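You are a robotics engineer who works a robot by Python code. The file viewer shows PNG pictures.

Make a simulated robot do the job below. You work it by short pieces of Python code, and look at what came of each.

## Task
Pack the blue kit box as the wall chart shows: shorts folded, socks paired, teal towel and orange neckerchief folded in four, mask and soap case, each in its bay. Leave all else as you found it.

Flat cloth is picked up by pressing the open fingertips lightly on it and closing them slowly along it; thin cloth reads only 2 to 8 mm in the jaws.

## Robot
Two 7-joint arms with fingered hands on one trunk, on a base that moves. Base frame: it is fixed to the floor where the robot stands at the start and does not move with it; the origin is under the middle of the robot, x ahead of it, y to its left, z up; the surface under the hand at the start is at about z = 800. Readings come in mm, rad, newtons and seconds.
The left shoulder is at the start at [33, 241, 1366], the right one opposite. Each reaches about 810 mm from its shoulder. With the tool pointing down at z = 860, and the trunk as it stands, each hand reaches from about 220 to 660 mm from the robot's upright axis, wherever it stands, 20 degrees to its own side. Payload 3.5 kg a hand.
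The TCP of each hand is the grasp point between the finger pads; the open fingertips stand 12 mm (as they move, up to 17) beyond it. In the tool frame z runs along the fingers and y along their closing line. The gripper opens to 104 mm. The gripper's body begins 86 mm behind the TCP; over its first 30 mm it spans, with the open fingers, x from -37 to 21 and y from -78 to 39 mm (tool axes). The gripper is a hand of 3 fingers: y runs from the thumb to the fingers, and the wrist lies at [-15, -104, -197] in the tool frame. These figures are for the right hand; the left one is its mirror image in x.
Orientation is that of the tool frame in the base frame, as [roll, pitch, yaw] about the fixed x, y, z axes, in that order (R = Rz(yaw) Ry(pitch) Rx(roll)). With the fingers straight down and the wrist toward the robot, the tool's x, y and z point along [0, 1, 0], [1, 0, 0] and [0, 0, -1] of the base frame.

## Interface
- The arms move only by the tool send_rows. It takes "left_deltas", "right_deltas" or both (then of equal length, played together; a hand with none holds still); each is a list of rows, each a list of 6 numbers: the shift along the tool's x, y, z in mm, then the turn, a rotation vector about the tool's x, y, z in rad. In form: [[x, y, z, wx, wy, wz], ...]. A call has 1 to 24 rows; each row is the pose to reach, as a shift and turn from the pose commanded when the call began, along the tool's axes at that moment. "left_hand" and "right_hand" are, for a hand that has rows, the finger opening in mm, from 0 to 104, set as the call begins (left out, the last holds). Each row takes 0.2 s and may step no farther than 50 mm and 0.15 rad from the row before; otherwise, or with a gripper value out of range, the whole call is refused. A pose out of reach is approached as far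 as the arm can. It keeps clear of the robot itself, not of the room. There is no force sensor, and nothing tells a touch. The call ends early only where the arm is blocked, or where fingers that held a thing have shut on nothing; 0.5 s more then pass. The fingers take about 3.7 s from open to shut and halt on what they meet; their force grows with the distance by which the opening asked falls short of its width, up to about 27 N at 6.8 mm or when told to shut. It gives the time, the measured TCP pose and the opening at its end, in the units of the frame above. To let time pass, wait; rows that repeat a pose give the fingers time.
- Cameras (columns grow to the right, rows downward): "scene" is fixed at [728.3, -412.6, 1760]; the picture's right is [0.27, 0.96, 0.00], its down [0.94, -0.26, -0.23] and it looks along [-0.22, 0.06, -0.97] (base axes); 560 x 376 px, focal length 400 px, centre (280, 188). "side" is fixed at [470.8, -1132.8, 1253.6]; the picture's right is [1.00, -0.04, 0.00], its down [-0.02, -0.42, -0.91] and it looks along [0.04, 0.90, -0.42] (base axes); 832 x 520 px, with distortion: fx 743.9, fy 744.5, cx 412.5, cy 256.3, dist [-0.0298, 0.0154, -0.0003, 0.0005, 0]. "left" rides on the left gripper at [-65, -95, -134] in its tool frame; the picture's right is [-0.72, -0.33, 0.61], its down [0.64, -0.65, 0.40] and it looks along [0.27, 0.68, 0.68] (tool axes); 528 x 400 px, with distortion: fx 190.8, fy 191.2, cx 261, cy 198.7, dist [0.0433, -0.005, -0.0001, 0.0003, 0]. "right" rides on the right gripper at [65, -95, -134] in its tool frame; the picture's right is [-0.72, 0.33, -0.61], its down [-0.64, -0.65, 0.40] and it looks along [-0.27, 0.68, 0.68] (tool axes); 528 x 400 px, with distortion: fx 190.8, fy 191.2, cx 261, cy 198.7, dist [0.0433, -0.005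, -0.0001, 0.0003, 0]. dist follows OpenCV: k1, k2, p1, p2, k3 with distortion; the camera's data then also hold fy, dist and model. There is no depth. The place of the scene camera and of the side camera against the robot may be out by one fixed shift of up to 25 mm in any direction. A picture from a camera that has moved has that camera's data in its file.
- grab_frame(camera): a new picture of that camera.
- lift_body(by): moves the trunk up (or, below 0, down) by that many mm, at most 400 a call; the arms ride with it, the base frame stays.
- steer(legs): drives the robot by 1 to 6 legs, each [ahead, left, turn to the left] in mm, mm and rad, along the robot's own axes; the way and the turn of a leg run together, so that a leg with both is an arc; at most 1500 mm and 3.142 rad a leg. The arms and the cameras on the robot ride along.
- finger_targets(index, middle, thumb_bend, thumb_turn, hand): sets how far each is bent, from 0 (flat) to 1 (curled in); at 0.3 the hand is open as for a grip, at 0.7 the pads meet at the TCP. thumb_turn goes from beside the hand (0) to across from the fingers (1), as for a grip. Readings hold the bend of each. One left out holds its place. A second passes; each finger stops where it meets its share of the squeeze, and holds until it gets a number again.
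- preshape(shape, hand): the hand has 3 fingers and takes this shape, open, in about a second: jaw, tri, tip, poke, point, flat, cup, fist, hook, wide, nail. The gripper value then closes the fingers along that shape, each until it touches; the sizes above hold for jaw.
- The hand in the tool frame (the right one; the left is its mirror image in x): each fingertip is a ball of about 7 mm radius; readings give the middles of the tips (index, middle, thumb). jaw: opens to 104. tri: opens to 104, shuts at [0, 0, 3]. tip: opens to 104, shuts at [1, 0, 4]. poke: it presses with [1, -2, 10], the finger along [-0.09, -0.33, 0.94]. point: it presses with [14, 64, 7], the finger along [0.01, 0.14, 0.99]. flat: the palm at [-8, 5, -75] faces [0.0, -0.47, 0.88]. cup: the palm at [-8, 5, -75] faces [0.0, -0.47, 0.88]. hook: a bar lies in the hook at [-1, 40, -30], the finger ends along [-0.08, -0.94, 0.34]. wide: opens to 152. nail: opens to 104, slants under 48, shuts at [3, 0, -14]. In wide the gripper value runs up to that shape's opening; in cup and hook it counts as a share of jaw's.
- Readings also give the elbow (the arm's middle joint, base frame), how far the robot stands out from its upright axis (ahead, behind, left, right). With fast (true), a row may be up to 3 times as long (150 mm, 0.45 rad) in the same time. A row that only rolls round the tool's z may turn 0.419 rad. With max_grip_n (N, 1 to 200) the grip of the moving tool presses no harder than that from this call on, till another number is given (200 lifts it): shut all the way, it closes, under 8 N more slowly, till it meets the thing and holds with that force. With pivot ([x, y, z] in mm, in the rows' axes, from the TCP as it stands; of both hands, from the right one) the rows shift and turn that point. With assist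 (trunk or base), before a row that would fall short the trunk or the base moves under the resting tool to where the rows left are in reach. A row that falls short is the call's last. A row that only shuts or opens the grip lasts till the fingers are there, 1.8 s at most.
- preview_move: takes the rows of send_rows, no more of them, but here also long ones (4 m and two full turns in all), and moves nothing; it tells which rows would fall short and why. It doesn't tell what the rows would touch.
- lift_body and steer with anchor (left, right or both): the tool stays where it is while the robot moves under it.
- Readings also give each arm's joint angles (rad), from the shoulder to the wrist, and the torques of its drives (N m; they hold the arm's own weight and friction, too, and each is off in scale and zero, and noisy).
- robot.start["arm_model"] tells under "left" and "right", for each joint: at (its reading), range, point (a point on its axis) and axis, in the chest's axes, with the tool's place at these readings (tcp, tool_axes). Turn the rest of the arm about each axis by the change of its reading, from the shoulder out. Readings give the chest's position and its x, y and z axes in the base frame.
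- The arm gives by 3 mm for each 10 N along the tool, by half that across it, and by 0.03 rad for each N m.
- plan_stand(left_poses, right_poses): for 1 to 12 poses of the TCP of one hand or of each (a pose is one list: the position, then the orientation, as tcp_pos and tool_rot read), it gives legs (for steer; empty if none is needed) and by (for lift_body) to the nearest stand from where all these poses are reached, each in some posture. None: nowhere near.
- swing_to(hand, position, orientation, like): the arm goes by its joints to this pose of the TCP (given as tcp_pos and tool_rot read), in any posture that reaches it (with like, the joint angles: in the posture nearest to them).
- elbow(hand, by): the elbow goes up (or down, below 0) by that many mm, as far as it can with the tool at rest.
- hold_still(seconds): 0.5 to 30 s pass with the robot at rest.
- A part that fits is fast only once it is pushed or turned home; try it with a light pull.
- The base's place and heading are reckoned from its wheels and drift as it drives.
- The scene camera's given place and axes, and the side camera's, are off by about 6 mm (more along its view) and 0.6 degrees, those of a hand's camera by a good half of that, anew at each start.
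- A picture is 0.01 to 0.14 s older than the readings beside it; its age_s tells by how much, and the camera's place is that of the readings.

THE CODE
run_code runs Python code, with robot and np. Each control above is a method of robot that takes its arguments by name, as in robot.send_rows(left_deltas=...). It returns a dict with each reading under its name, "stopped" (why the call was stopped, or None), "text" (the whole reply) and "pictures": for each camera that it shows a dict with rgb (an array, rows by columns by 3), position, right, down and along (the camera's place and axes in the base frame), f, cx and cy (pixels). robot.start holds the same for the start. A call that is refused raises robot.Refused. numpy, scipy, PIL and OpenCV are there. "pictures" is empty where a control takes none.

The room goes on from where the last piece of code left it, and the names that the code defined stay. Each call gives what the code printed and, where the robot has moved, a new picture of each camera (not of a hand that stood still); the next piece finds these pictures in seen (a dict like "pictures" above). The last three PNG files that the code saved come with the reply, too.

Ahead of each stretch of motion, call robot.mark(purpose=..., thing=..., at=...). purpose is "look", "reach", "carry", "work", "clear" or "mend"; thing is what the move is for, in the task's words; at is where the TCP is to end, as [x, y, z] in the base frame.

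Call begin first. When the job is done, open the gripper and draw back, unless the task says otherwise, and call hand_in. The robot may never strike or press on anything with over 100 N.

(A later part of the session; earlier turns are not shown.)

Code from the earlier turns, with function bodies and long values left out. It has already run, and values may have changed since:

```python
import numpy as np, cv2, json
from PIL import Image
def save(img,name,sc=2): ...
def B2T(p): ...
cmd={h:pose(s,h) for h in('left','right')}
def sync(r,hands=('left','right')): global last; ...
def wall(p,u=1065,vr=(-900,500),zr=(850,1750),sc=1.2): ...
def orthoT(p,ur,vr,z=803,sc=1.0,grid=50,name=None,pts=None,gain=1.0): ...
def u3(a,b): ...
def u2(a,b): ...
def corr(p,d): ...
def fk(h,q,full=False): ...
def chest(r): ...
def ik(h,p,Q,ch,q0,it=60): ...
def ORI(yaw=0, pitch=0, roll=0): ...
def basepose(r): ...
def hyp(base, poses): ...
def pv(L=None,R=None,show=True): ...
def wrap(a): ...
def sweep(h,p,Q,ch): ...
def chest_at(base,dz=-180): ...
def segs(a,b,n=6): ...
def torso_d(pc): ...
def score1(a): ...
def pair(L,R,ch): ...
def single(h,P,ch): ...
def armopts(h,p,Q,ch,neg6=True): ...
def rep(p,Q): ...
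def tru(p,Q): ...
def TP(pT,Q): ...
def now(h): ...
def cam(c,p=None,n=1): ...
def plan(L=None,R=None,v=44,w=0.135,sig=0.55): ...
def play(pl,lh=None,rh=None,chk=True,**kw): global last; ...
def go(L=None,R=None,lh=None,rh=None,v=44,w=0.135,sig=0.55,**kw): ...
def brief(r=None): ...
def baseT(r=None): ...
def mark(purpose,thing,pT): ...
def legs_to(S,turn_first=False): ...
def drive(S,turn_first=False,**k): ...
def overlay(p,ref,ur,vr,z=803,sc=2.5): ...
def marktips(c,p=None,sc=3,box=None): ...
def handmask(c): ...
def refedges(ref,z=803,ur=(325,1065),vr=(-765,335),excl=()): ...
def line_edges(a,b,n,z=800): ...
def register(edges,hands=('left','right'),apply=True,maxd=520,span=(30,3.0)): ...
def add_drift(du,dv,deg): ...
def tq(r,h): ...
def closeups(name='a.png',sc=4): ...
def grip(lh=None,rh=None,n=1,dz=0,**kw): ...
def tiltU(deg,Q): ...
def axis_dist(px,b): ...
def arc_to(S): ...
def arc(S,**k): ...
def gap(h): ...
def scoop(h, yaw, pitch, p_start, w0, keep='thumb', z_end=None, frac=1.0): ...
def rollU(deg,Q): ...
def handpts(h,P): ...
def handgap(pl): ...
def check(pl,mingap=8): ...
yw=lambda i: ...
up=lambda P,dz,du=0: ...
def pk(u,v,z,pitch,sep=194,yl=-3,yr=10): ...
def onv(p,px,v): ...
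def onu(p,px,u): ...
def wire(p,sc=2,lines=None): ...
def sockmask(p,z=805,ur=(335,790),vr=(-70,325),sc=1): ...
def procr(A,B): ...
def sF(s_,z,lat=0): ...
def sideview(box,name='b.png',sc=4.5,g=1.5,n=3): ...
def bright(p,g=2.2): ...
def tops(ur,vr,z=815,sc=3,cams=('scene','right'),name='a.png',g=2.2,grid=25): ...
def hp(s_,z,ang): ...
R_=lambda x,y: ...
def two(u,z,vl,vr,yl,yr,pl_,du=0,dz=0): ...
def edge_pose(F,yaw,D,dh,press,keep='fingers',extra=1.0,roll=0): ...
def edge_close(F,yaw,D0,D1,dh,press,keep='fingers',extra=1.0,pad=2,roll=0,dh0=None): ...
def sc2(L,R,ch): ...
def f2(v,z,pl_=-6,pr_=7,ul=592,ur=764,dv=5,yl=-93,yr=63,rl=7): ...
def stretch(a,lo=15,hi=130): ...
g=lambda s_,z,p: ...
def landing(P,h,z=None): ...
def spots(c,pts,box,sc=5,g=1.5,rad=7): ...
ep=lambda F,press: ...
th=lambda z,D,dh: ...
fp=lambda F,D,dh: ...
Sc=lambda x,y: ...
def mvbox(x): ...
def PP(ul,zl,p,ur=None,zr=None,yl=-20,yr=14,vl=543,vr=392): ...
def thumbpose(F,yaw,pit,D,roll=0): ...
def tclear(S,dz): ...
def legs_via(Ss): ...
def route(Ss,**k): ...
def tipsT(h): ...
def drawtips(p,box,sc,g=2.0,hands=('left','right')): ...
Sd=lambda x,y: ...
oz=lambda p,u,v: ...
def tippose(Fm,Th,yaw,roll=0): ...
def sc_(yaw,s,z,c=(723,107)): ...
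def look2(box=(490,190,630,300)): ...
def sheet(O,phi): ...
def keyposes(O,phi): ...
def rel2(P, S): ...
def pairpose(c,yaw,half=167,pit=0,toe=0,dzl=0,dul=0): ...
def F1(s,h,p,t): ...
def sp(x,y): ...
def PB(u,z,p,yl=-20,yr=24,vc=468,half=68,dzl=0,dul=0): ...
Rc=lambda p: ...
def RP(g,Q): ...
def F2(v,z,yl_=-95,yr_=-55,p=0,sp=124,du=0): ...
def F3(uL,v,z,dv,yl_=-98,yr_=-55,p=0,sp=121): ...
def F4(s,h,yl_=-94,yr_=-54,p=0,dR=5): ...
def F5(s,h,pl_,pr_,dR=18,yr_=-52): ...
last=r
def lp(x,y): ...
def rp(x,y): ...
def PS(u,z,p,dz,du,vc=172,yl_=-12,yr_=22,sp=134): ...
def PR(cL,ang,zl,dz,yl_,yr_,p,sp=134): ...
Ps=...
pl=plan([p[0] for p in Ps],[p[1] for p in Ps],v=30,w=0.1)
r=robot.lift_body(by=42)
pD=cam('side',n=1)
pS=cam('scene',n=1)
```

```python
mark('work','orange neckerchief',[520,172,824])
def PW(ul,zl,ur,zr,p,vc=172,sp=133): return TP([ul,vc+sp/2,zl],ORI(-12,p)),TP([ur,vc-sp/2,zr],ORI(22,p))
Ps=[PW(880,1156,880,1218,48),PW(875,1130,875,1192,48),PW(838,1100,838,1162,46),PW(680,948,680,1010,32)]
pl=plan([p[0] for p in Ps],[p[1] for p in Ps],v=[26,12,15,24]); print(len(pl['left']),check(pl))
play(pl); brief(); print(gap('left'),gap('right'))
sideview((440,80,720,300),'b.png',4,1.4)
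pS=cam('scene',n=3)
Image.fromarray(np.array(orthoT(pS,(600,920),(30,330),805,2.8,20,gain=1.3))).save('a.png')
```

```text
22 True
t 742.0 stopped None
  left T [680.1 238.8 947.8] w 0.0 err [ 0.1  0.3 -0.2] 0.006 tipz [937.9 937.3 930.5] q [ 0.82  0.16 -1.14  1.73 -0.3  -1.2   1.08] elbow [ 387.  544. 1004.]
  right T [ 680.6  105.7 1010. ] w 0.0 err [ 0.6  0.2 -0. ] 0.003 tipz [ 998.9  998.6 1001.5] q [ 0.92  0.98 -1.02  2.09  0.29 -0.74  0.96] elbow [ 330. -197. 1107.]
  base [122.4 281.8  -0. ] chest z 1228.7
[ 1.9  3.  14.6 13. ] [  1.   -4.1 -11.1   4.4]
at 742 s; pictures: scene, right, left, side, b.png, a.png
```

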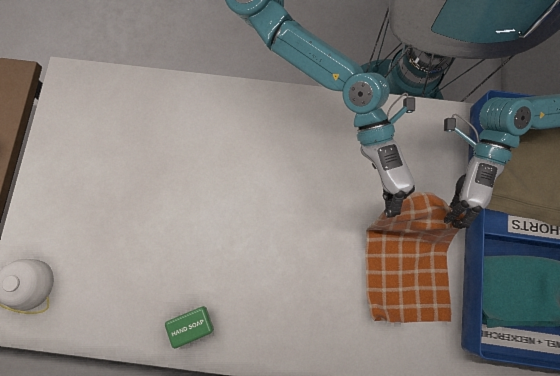

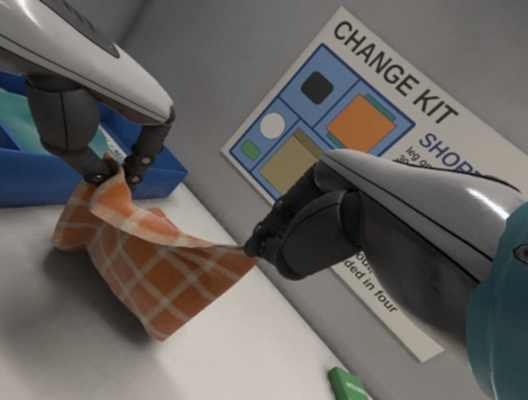

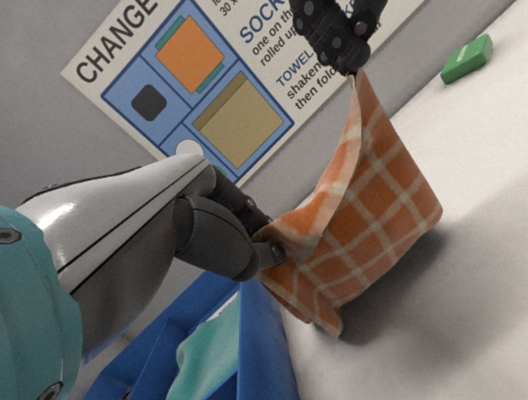

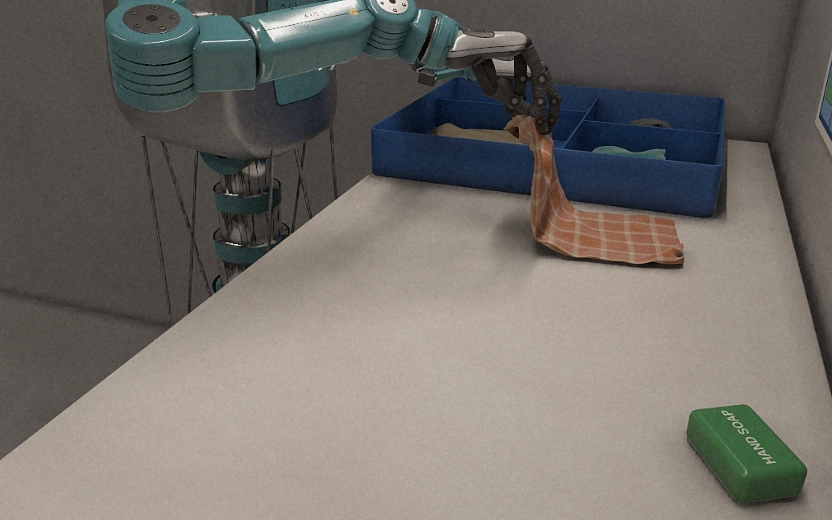

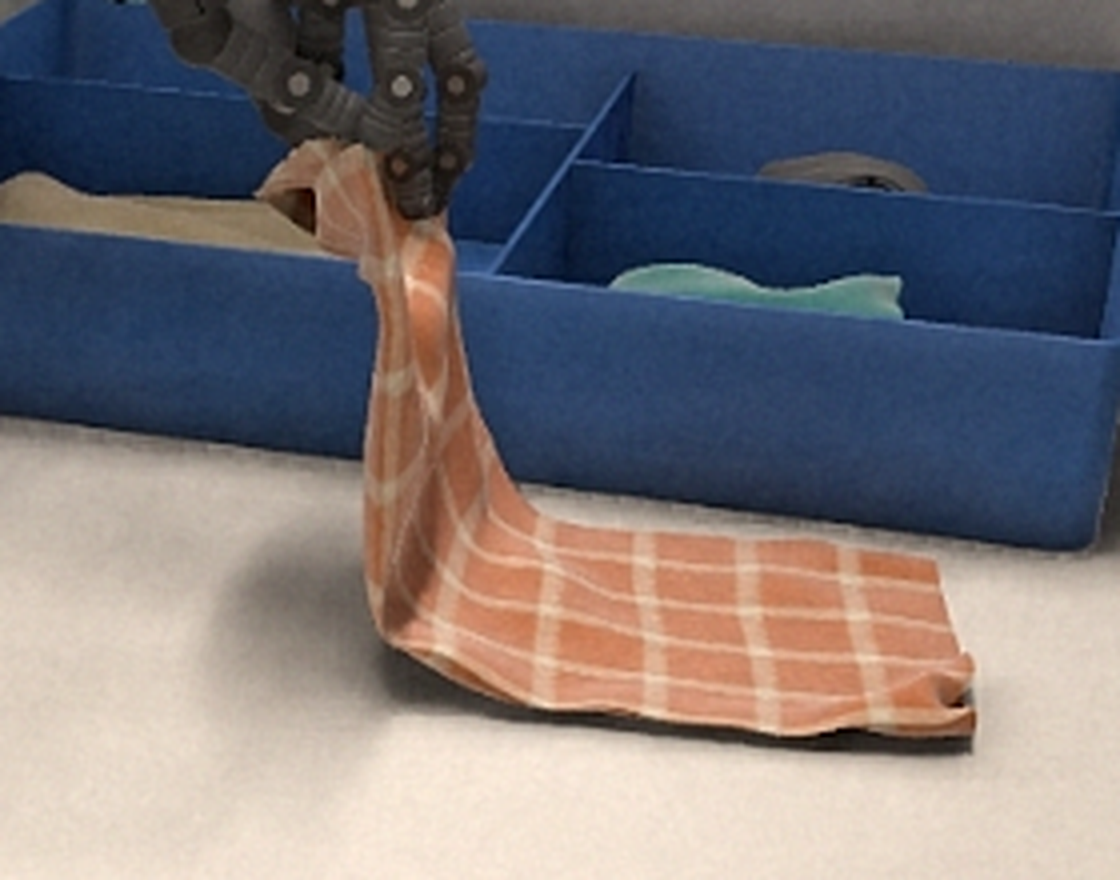

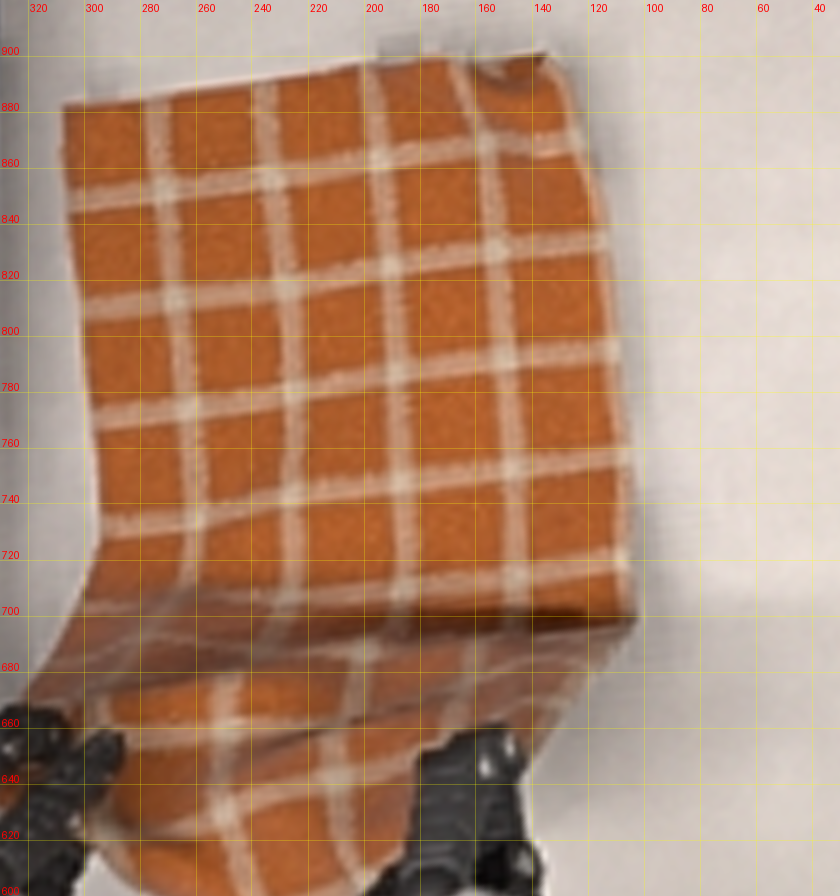

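```python
Ps=[(TP([590,238,872],ORI(-12,20)),TP([585,96,930],ORI(22,22)))]
go([p[0] for p in Ps],[p[1] for p in Ps],v=22); brief(); print(gap('left'),gap('right'))
```

```text
t 744.1 stopped None
  left T [590.1 238.5 872. ] w 0.0 err [ 0.1  0.5 -0. ] 0.005 tipz [861.8 860.7 857.3] q [ 0.65  0.18 -1.21  1.84 -0.29 -1.35  1.09] elbow [346. 549. 974.]
  right T [585.3  95.8 930. ] w 0.0 err [ 0.3 -0.2 -0. ] 0.004 tipz [921.7 918.3 922.3] q [ 0.68  1.09 -1.04  2.29  0.16 -0.84  1.05] elbow [ 281. -216. 1099.]
  base [122.4 281.8  -0. ] chest z 1228.9
[ 1.9  3.6 14.6 13.4] [  1.   -4.1 -11.1   4.4]
at 744 s; pictures: scene, right, left, side
```

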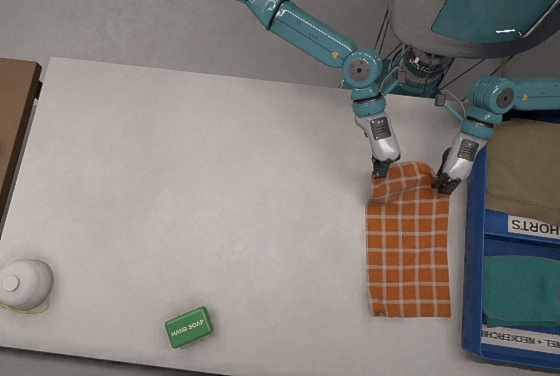

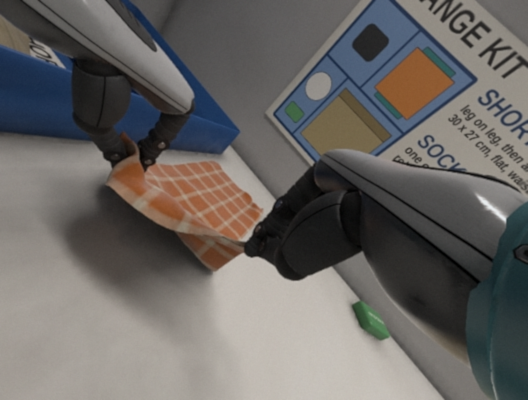

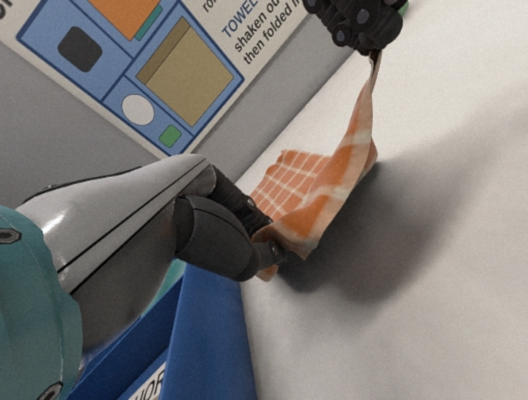

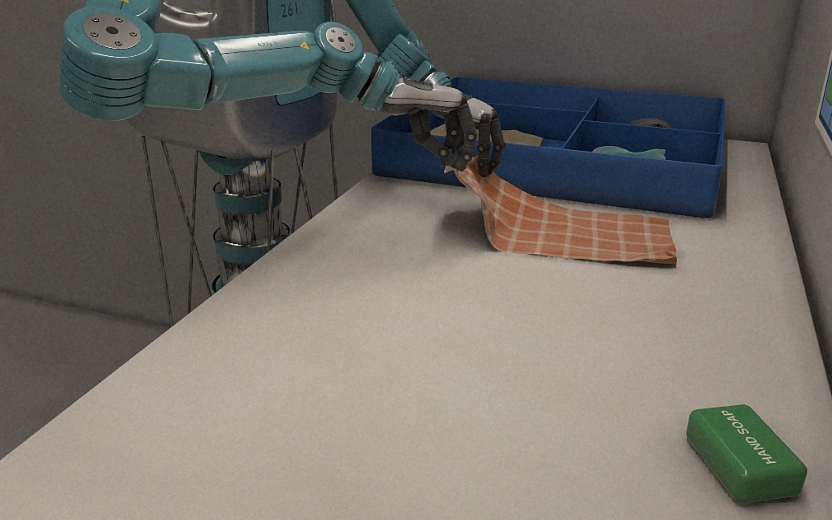

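```python
r=robot.elbow(hand='left',by=60); last=r; brief()
Ls=[TP([562,238,842],ORI(-12,12)),TP([548,238,826],ORI(-12,6))]
Rs=[TP([535,92,878],ORI(20,14)),TP([482,88,826],ORI(16,6))]
go(Ls,Rs,v=[20,16]); brief(); print(gap('left'),gap('right'))
pS=cam('scene',n=3)
Image.fromarray(np.array(orthoT(pS,(440,920),(30,330),805,2.2,20,gain=1.3))).save('a.png')
sideview((340,130,720,300),'b.png',3.5,1.4)
```

```text
t 745.3 stopped None
  left T [589.5 238.5 872.1] w 0.0 err [-0.5  0.5  0.1] 0.003 tipz [861.9 860.7 857.4] q [ 0.99  0.24 -1.57  1.84 -0.1  -1.42  1.45] elbow [ 414.  566. 1037.]
  right T [585.4  95.8 929.9] w 0.0 err [ 0.4 -0.2 -0.1] 0.004 tipz [921.6 918.2 922.2] q [ 0.68  1.09 -1.05  2.28  0.16 -0.83  1.05] elbow [ 281. -216. 1099.]
  base [122.4 281.8  -0. ] chest z 1229.5
t 747.8 stopped None
  left T [548.  238.4 826. ] w 0.0 err [-0.   0.4 -0. ] 0.002 tipz [815.8 814.8 814.6] q [ 0.94  0.22 -1.54  1.79  0.09 -1.44  1.39] elbow [ 404.  558. 1023.]
  right T [482.1  88.4 825.4] w 0.0 err [ 0.1  0.4 -0.6] 0.004 tipz [821.7 813.4 819. ] q [ 0.47  1.06 -1.18  2.33  0.02 -1.05  1.16] elbow [ 254. -209. 1070.]
  base [122.4 281.8  -0. ] chest z 1228.8
[ 1.9  3.6 14.6 13.4] [  1.   -4.1 -11.1   4.4]
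at 748 s; pictures: scene, right, left, side, a.png, b.png
```

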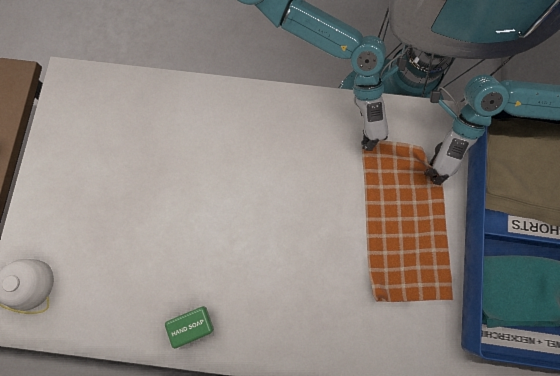

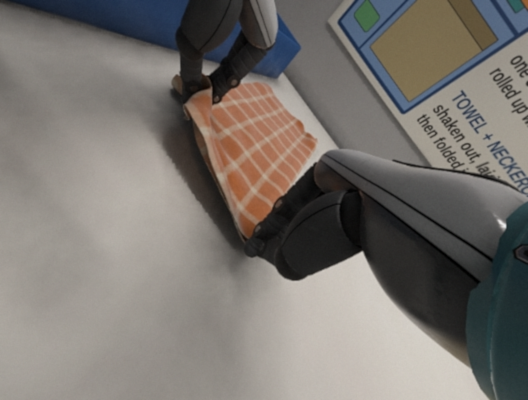

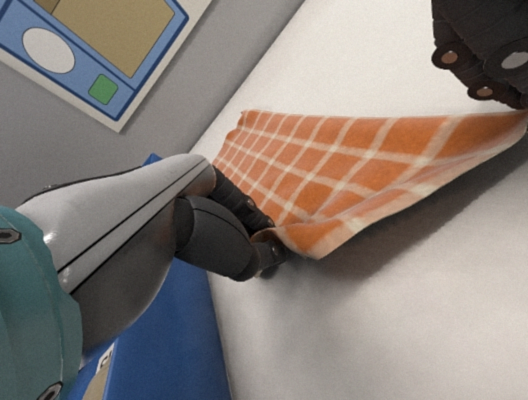

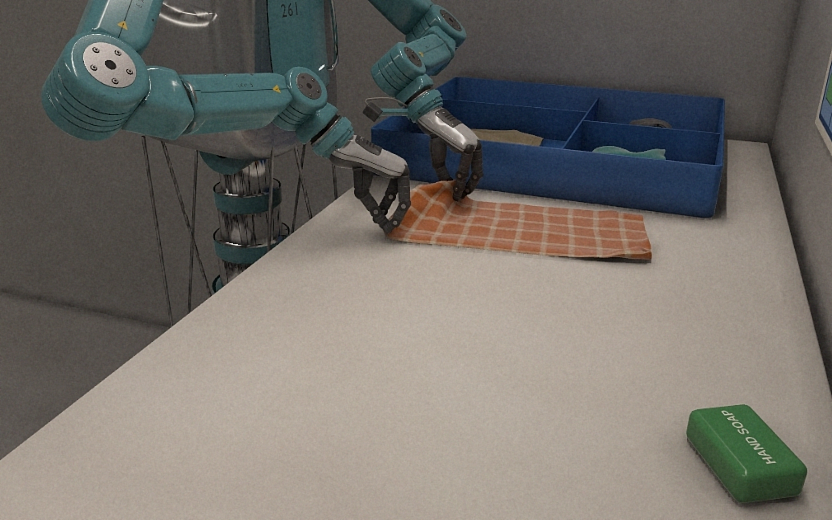

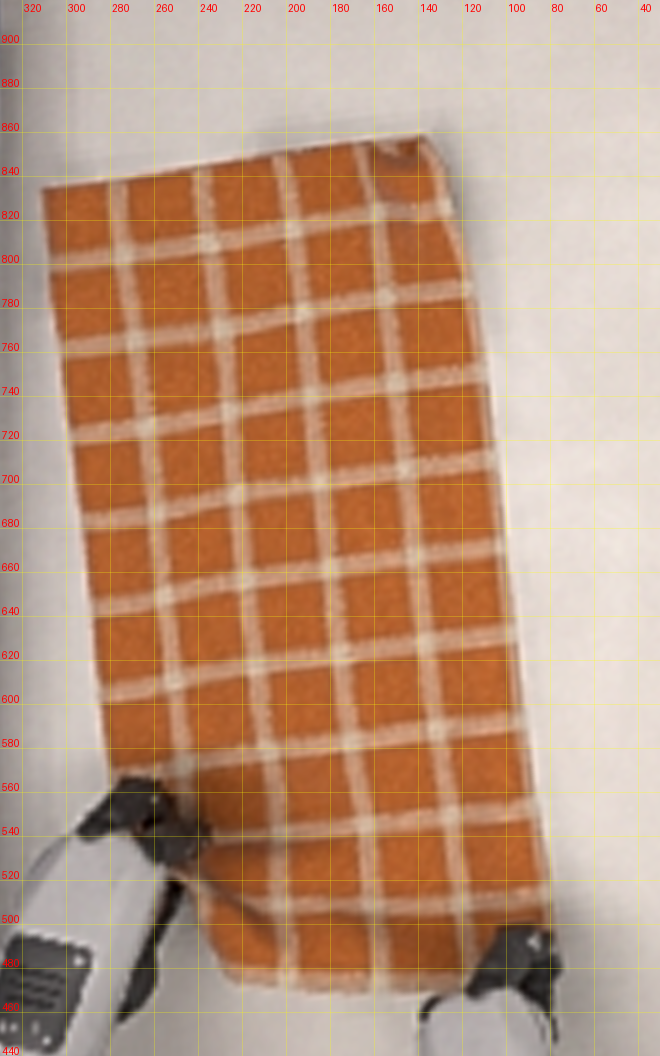

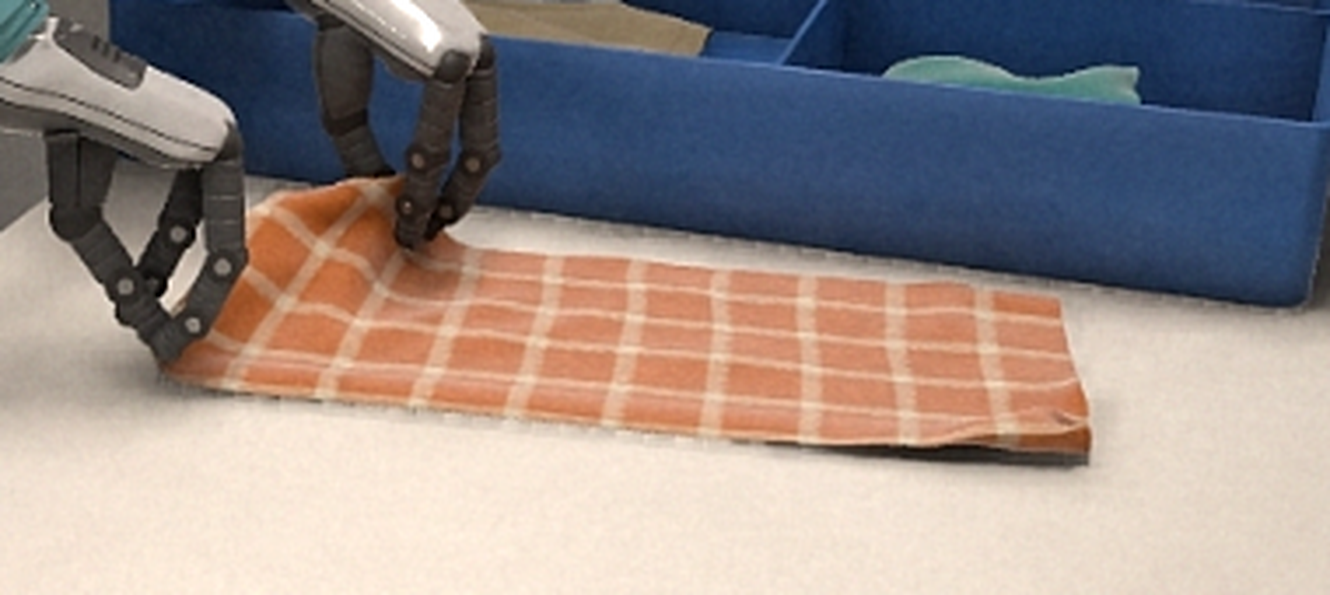

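```python
mark('clear','orange neckerchief',[500,165,862])
go([TP([528,242,829],ORI(-12,2)),TP([522,243,862],ORI(-12,2))],[TP([468,84,831],ORI(16,2)),TP([466,84,858],ORI(16,2))],lh=90,rh=90,v=[2.6,8]); brief(); print(gap('left'),gap('right'))
pS=cam('scene',n=3)
Image.fromarray(np.array(orthoT(pS,(420,900),(30,330),805,2.2,20,gain=1.3))).save('a.png')
sideview((340,130,720,300),'b.png',3.5,1.4); closeups('c.png',3.5)
```

```text
t 751.4 stopped None
  left T [521.8 243.1 862.3] w 92.2 err [-0.2  0.1  0.3] 0.005 tipz [850.4 853.3 850.8] q [ 0.97  0.22 -1.5   1.94  0.22 -1.6   1.36] elbow [ 412.  560. 1033.]
  right T [466.6  84.  857.9] w 92.8 err [ 0.6 -0.  -0.1] 0.007 tipz [847.4 849.3 846.2] q [ 0.52  1.11 -1.15  2.45  0.17 -1.16  1.12] elbow [ 257. -218. 1087.]
  base [122.4 281.8  -0. ] chest z 1229.4
[ 87.9  92.3 101.6 105.7] [ 87.3  91.8 101.  105.2]
at 751 s; pictures: scene, right, left, side, a.png, b.png, c.png
```

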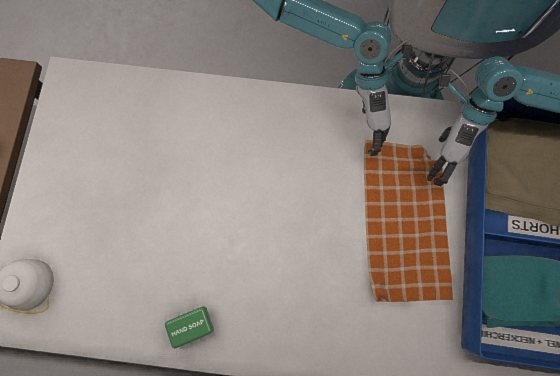

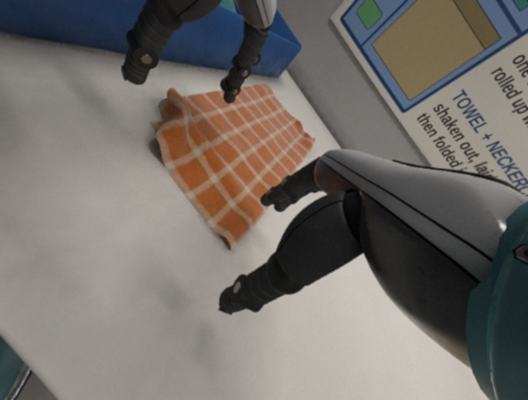

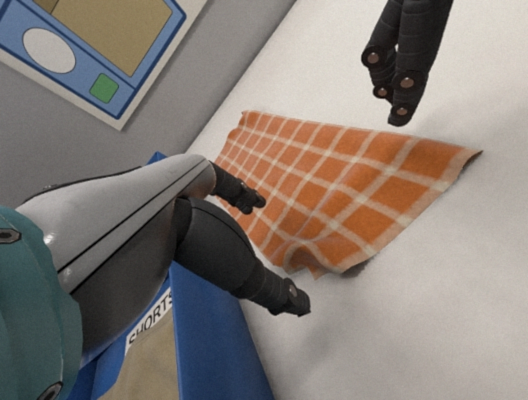

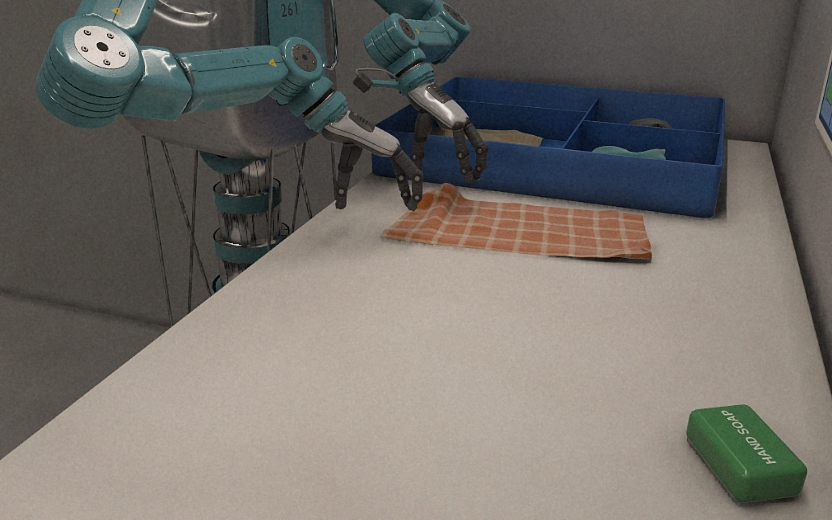

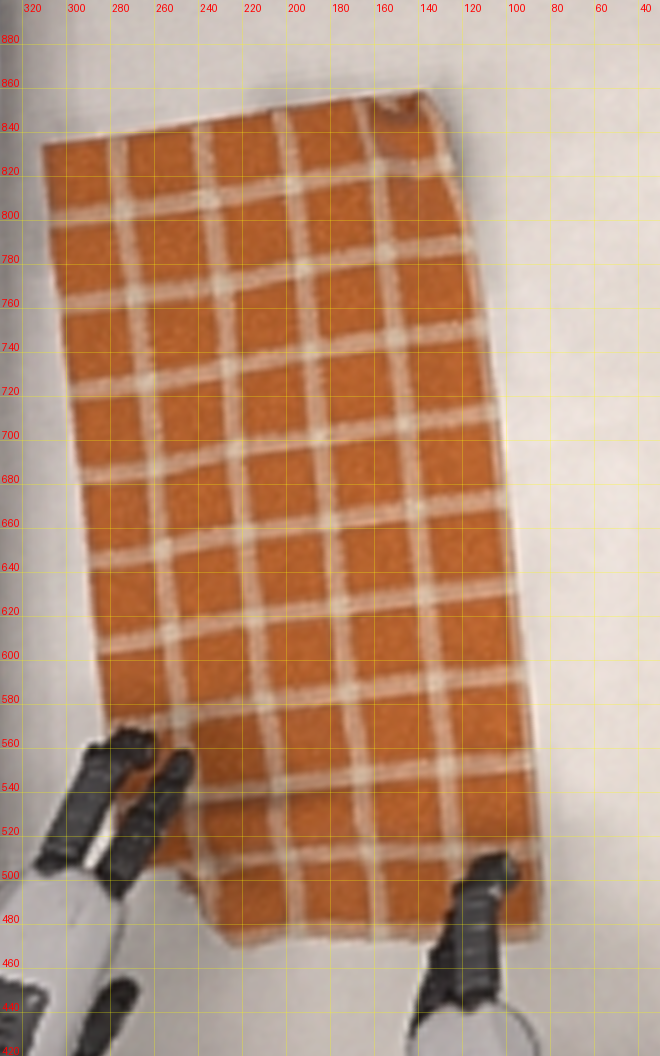

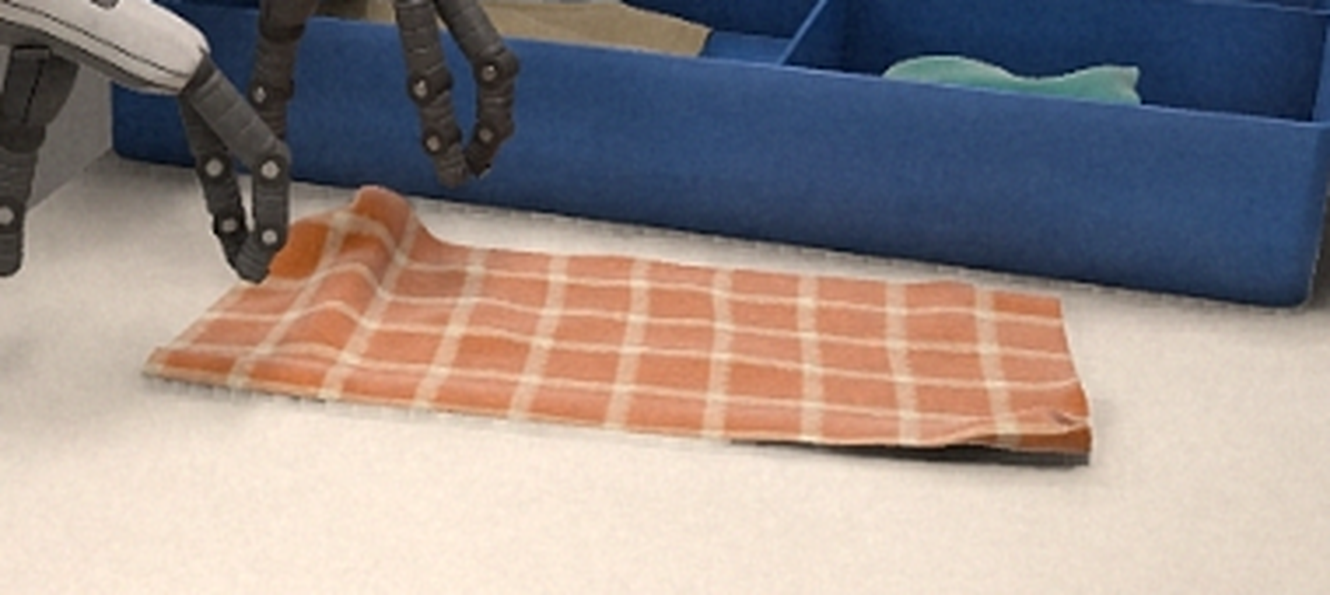

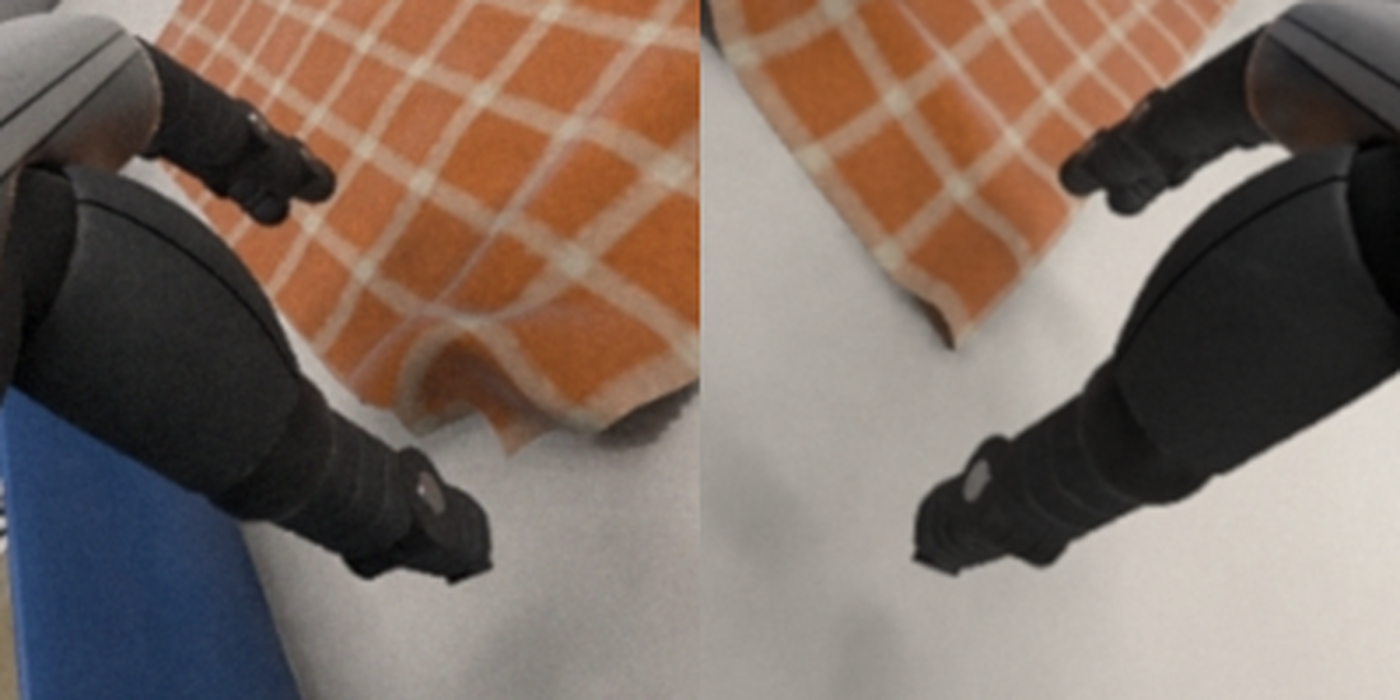

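```python
ax=np.array([np.cos(np.radians(7.5)),np.sin(np.radians(7.5)),0]); lf=np.array([-ax[1],ax[0],0])
ML=np.array([640,288,0.])-lf*26-ax*2; MR=np.array([667,101,0.])+lf*26-ax*2
yl,yr=7.5-16,7.5+16
L=TP(ML+[0,0,810],ORI(yl,1)); R=TP(MR+[0,0,810],ORI(yr,1)); print(ML,MR,handgap({'left':[L],'right':[R]}),sc2(L,R,chest_at(baseT(),-140)))
mark('reach','orange neckerchief',(ML+MR)/2+[0,0,810])
go([up(cmd['left'],16,30),up(L,45)],[up(cmd['right'],14,50),up(R,45)],lh=76,rh=76,v=30); brief(); print(gap('left'),gap('right'))
out=[]
for h,P,box in(('left',L,(190,130,420,340)),('right',R,(108,130,338,340))):
    t=landing(P,h); print(h,t.round(1)); t[:,2]=805
    out.append(spots(h,t,box,3.5,1.3))
save(np.hstack(out),'a.png',1)
tops((570,730),(70,320),805,2.2,('scene','left','right'),'b.png',1.4,20)
```

```text
[641.41079127 261.96138122   0.        ] [661.62342928 126.51651401   0.        ] [25.65517177] (16, 94, 115, 16)
t 753.7 stopped None
  left T [641.3 261.7 855.5] w 77.1 err [-0.2 -0.3  0.5] 0.006 tipz [845.3 844.8 844.4] q [ 1.07  0.2  -1.38  1.54  0.36 -1.32  1.19] elbow [ 432.  553. 1058.]
  right T [662.2 126.4 854.5] w 77.4 err [ 0.6 -0.1 -0.5] 0.005 tipz [844.1 843.6 842.7] q [ 0.94  0.69 -1.14  1.7   0.67 -0.98  0.59] elbow [ 375. -132. 1068.]
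  base [122.4 281.8  -0. ] chest z 1228.6
[76.8 77.6 90.6 91. ] [77.8 77.9 91.6 91.3]
left [[684.6 249.  806.8]
 [687.6 265.9 806.3]
 [596.  268.8 805.9]]
Traceback (most recent call last):
  File "code294", line 10, in <module>
    out.append(spots(h,t,box,3.5,1.3))
               ~~~~~^^^^^^^^^^^^^^^^^
  File "code160", line 5, in spots
    I=Image.fromarray(np.clip(p['rgb'][y0:y1,x0:x1]*g,0,255).astype(np.uint8)).resize(((x1-x0)*sc,(y1-y0)*sc),Image.LANCZOS); d=ImageDraw.Draw(I)
TypeError: 'float' object cannot be interpreted as an integer
at 754 s; pictures: scene, right, left, side
```

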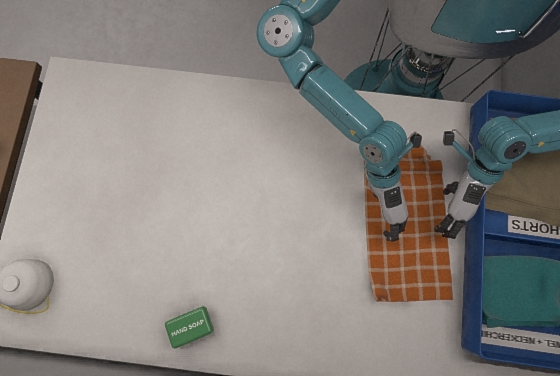

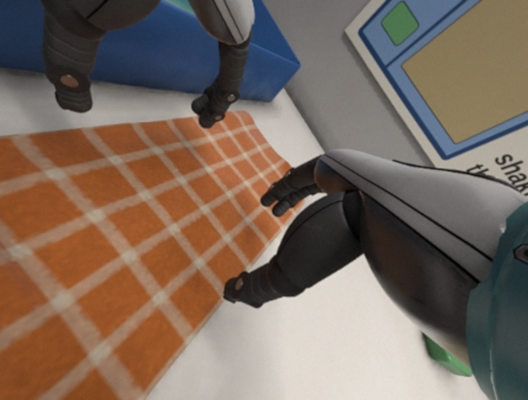

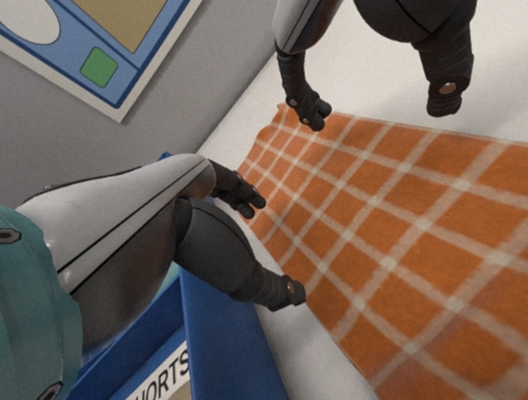

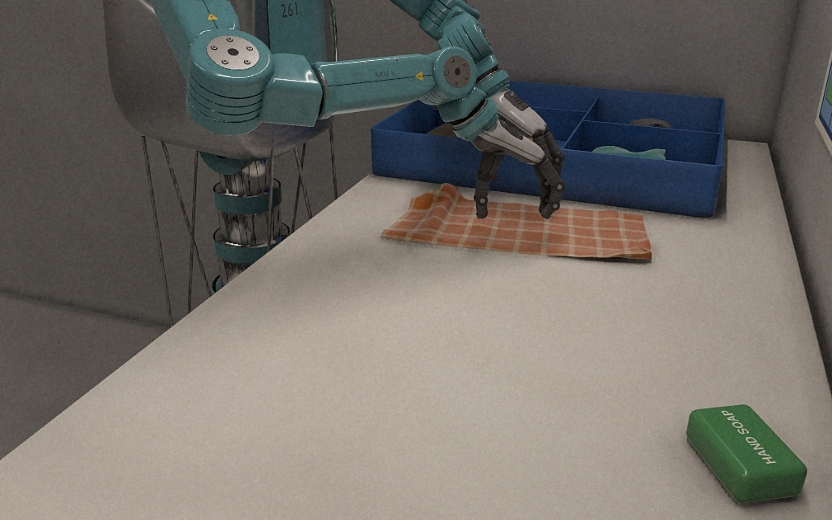

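```python
out=[]
for h,P,box in(('left',L,(190,130,420,360)),('right',R,(108,130,338,360))):
    t=landing(P,h); print(h,t.round(1)); t[:,2]=805
    out.append(spots(h,t,box,3,1.3))
save(np.hstack(out),'a.png',1)
tops((560,740),(70,320),805,2.2,('scene','left','right'),'b.png',1.4,20)
```

```text
left [[684.6 249.  806.8]
 [687.6 265.9 806.3]
 [596.  268.8 805.9]]
right [[700.9 150.  806.5]
 [707.4 134.2 806. ]
 [619.4 107.6 805.3]]
at 754 s; pictures: a.png, b.png
```

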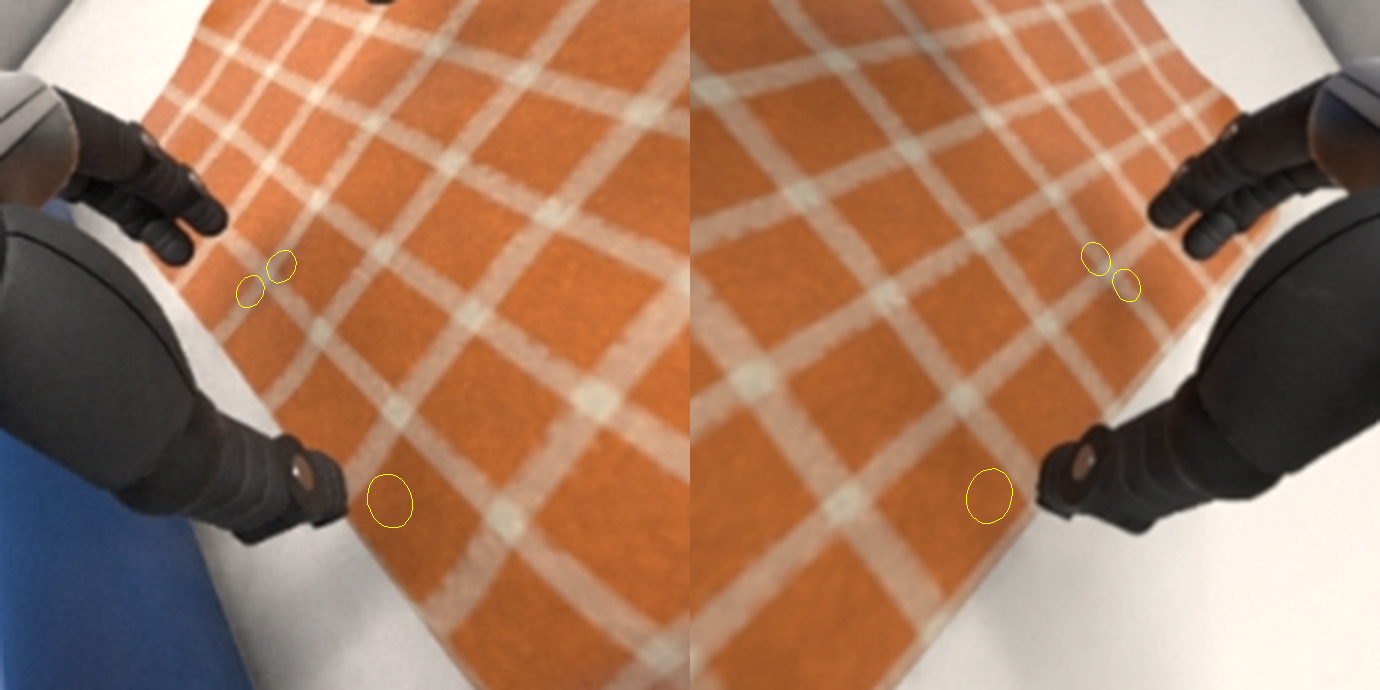

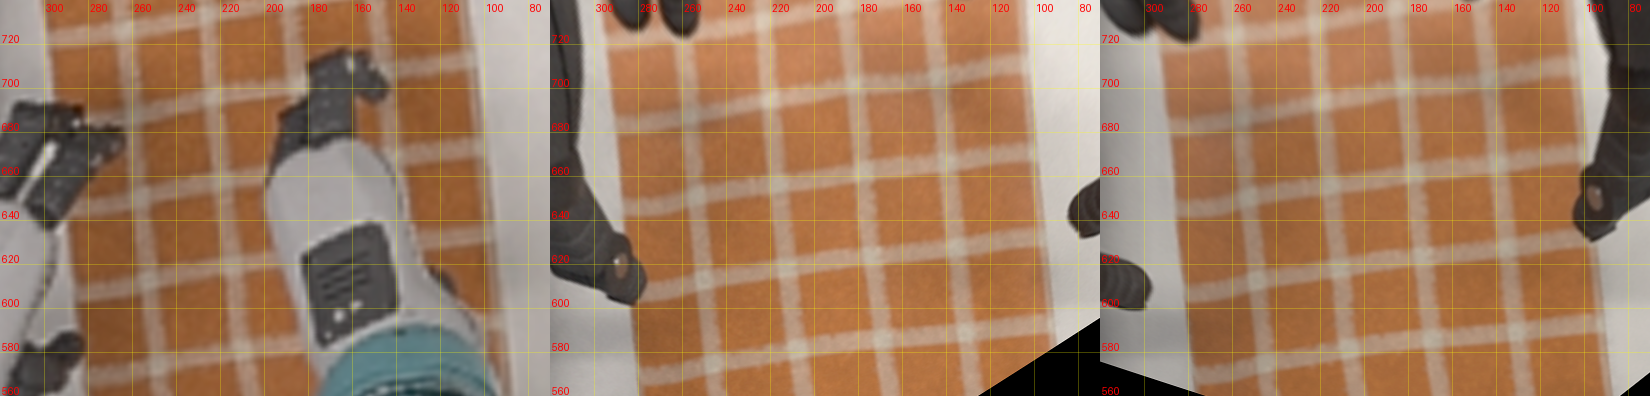

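```python
ML=ML-lf*3; MR=MR+lf*1
L=TP(ML+[0,0,809.8],ORI(yl,1)); R=TP(MR+[0,0,810],ORI(yr,1))
go([up(L,16),L],[up(R,16),R],v=[18,8]); brief()
mark('work','orange neckerchief',(ML+MR)/2+[0,0,1110])
grip(0,0,n=16); brief(); print(gap('left'),gap('right'))
sideview((400,140,660,280),'b.png',5,1.4)
save(np.hstack([np.clip(cam('left',n=2)['rgb'][60:350,200:490]*1.4,0,255).astype(np.uint8),np.clip(cam('right',n=2)['rgb'][50:340,50:340]*1.4,0,255).astype(np.uint8)]),'a.png',2.8)
```

```text
t 755.2 stopped None
  left T [642.1 258.5 812.6] w 77.1 err [ 0.3 -0.5  2.8] 0.007 tipz [802.3 801.8 801.6] q [ 1.02  0.16 -1.42  1.42  0.31 -1.21  1.21] elbow [ 424.  542. 1046.]
  right T [662.6 128.2 812.2] w 77.4 err [1.2 0.7 2.2] 0.006 tipz [801.7 801.2 801.7] q [ 0.9   0.65 -1.18  1.59  0.62 -0.87  0.58] elbow [ 372. -122. 1055.]
  base [122.5 281.9  -0. ] chest z 1229.7
t 761.5 stopped None
  left T [641.4 257.5 813.5] w 0.0 err [-0.4 -1.5  3.7] 0.011 tipz [803.5 803.3 802.9] q [ 1.02  0.17 -1.42  1.42  0.3  -1.21  1.22] elbow [ 424.  543. 1045.]
  right T [662.8 131.  814.6] w 0.0 err [1.3 3.5 4.6] 0.013 tipz [804.9 803.5 804.4] q [ 0.9   0.65 -1.18  1.6   0.62 -0.87  0.59] elbow [ 372. -122. 1054.]
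  base [122.4 281.8  -0. ] chest z 1229.6
[ 1.2  3.6 13.7 16.6] [-1.3  2.7 11.6 12.3]
at 762 s; pictures: scene, right, left, side, b.png, a.png
```

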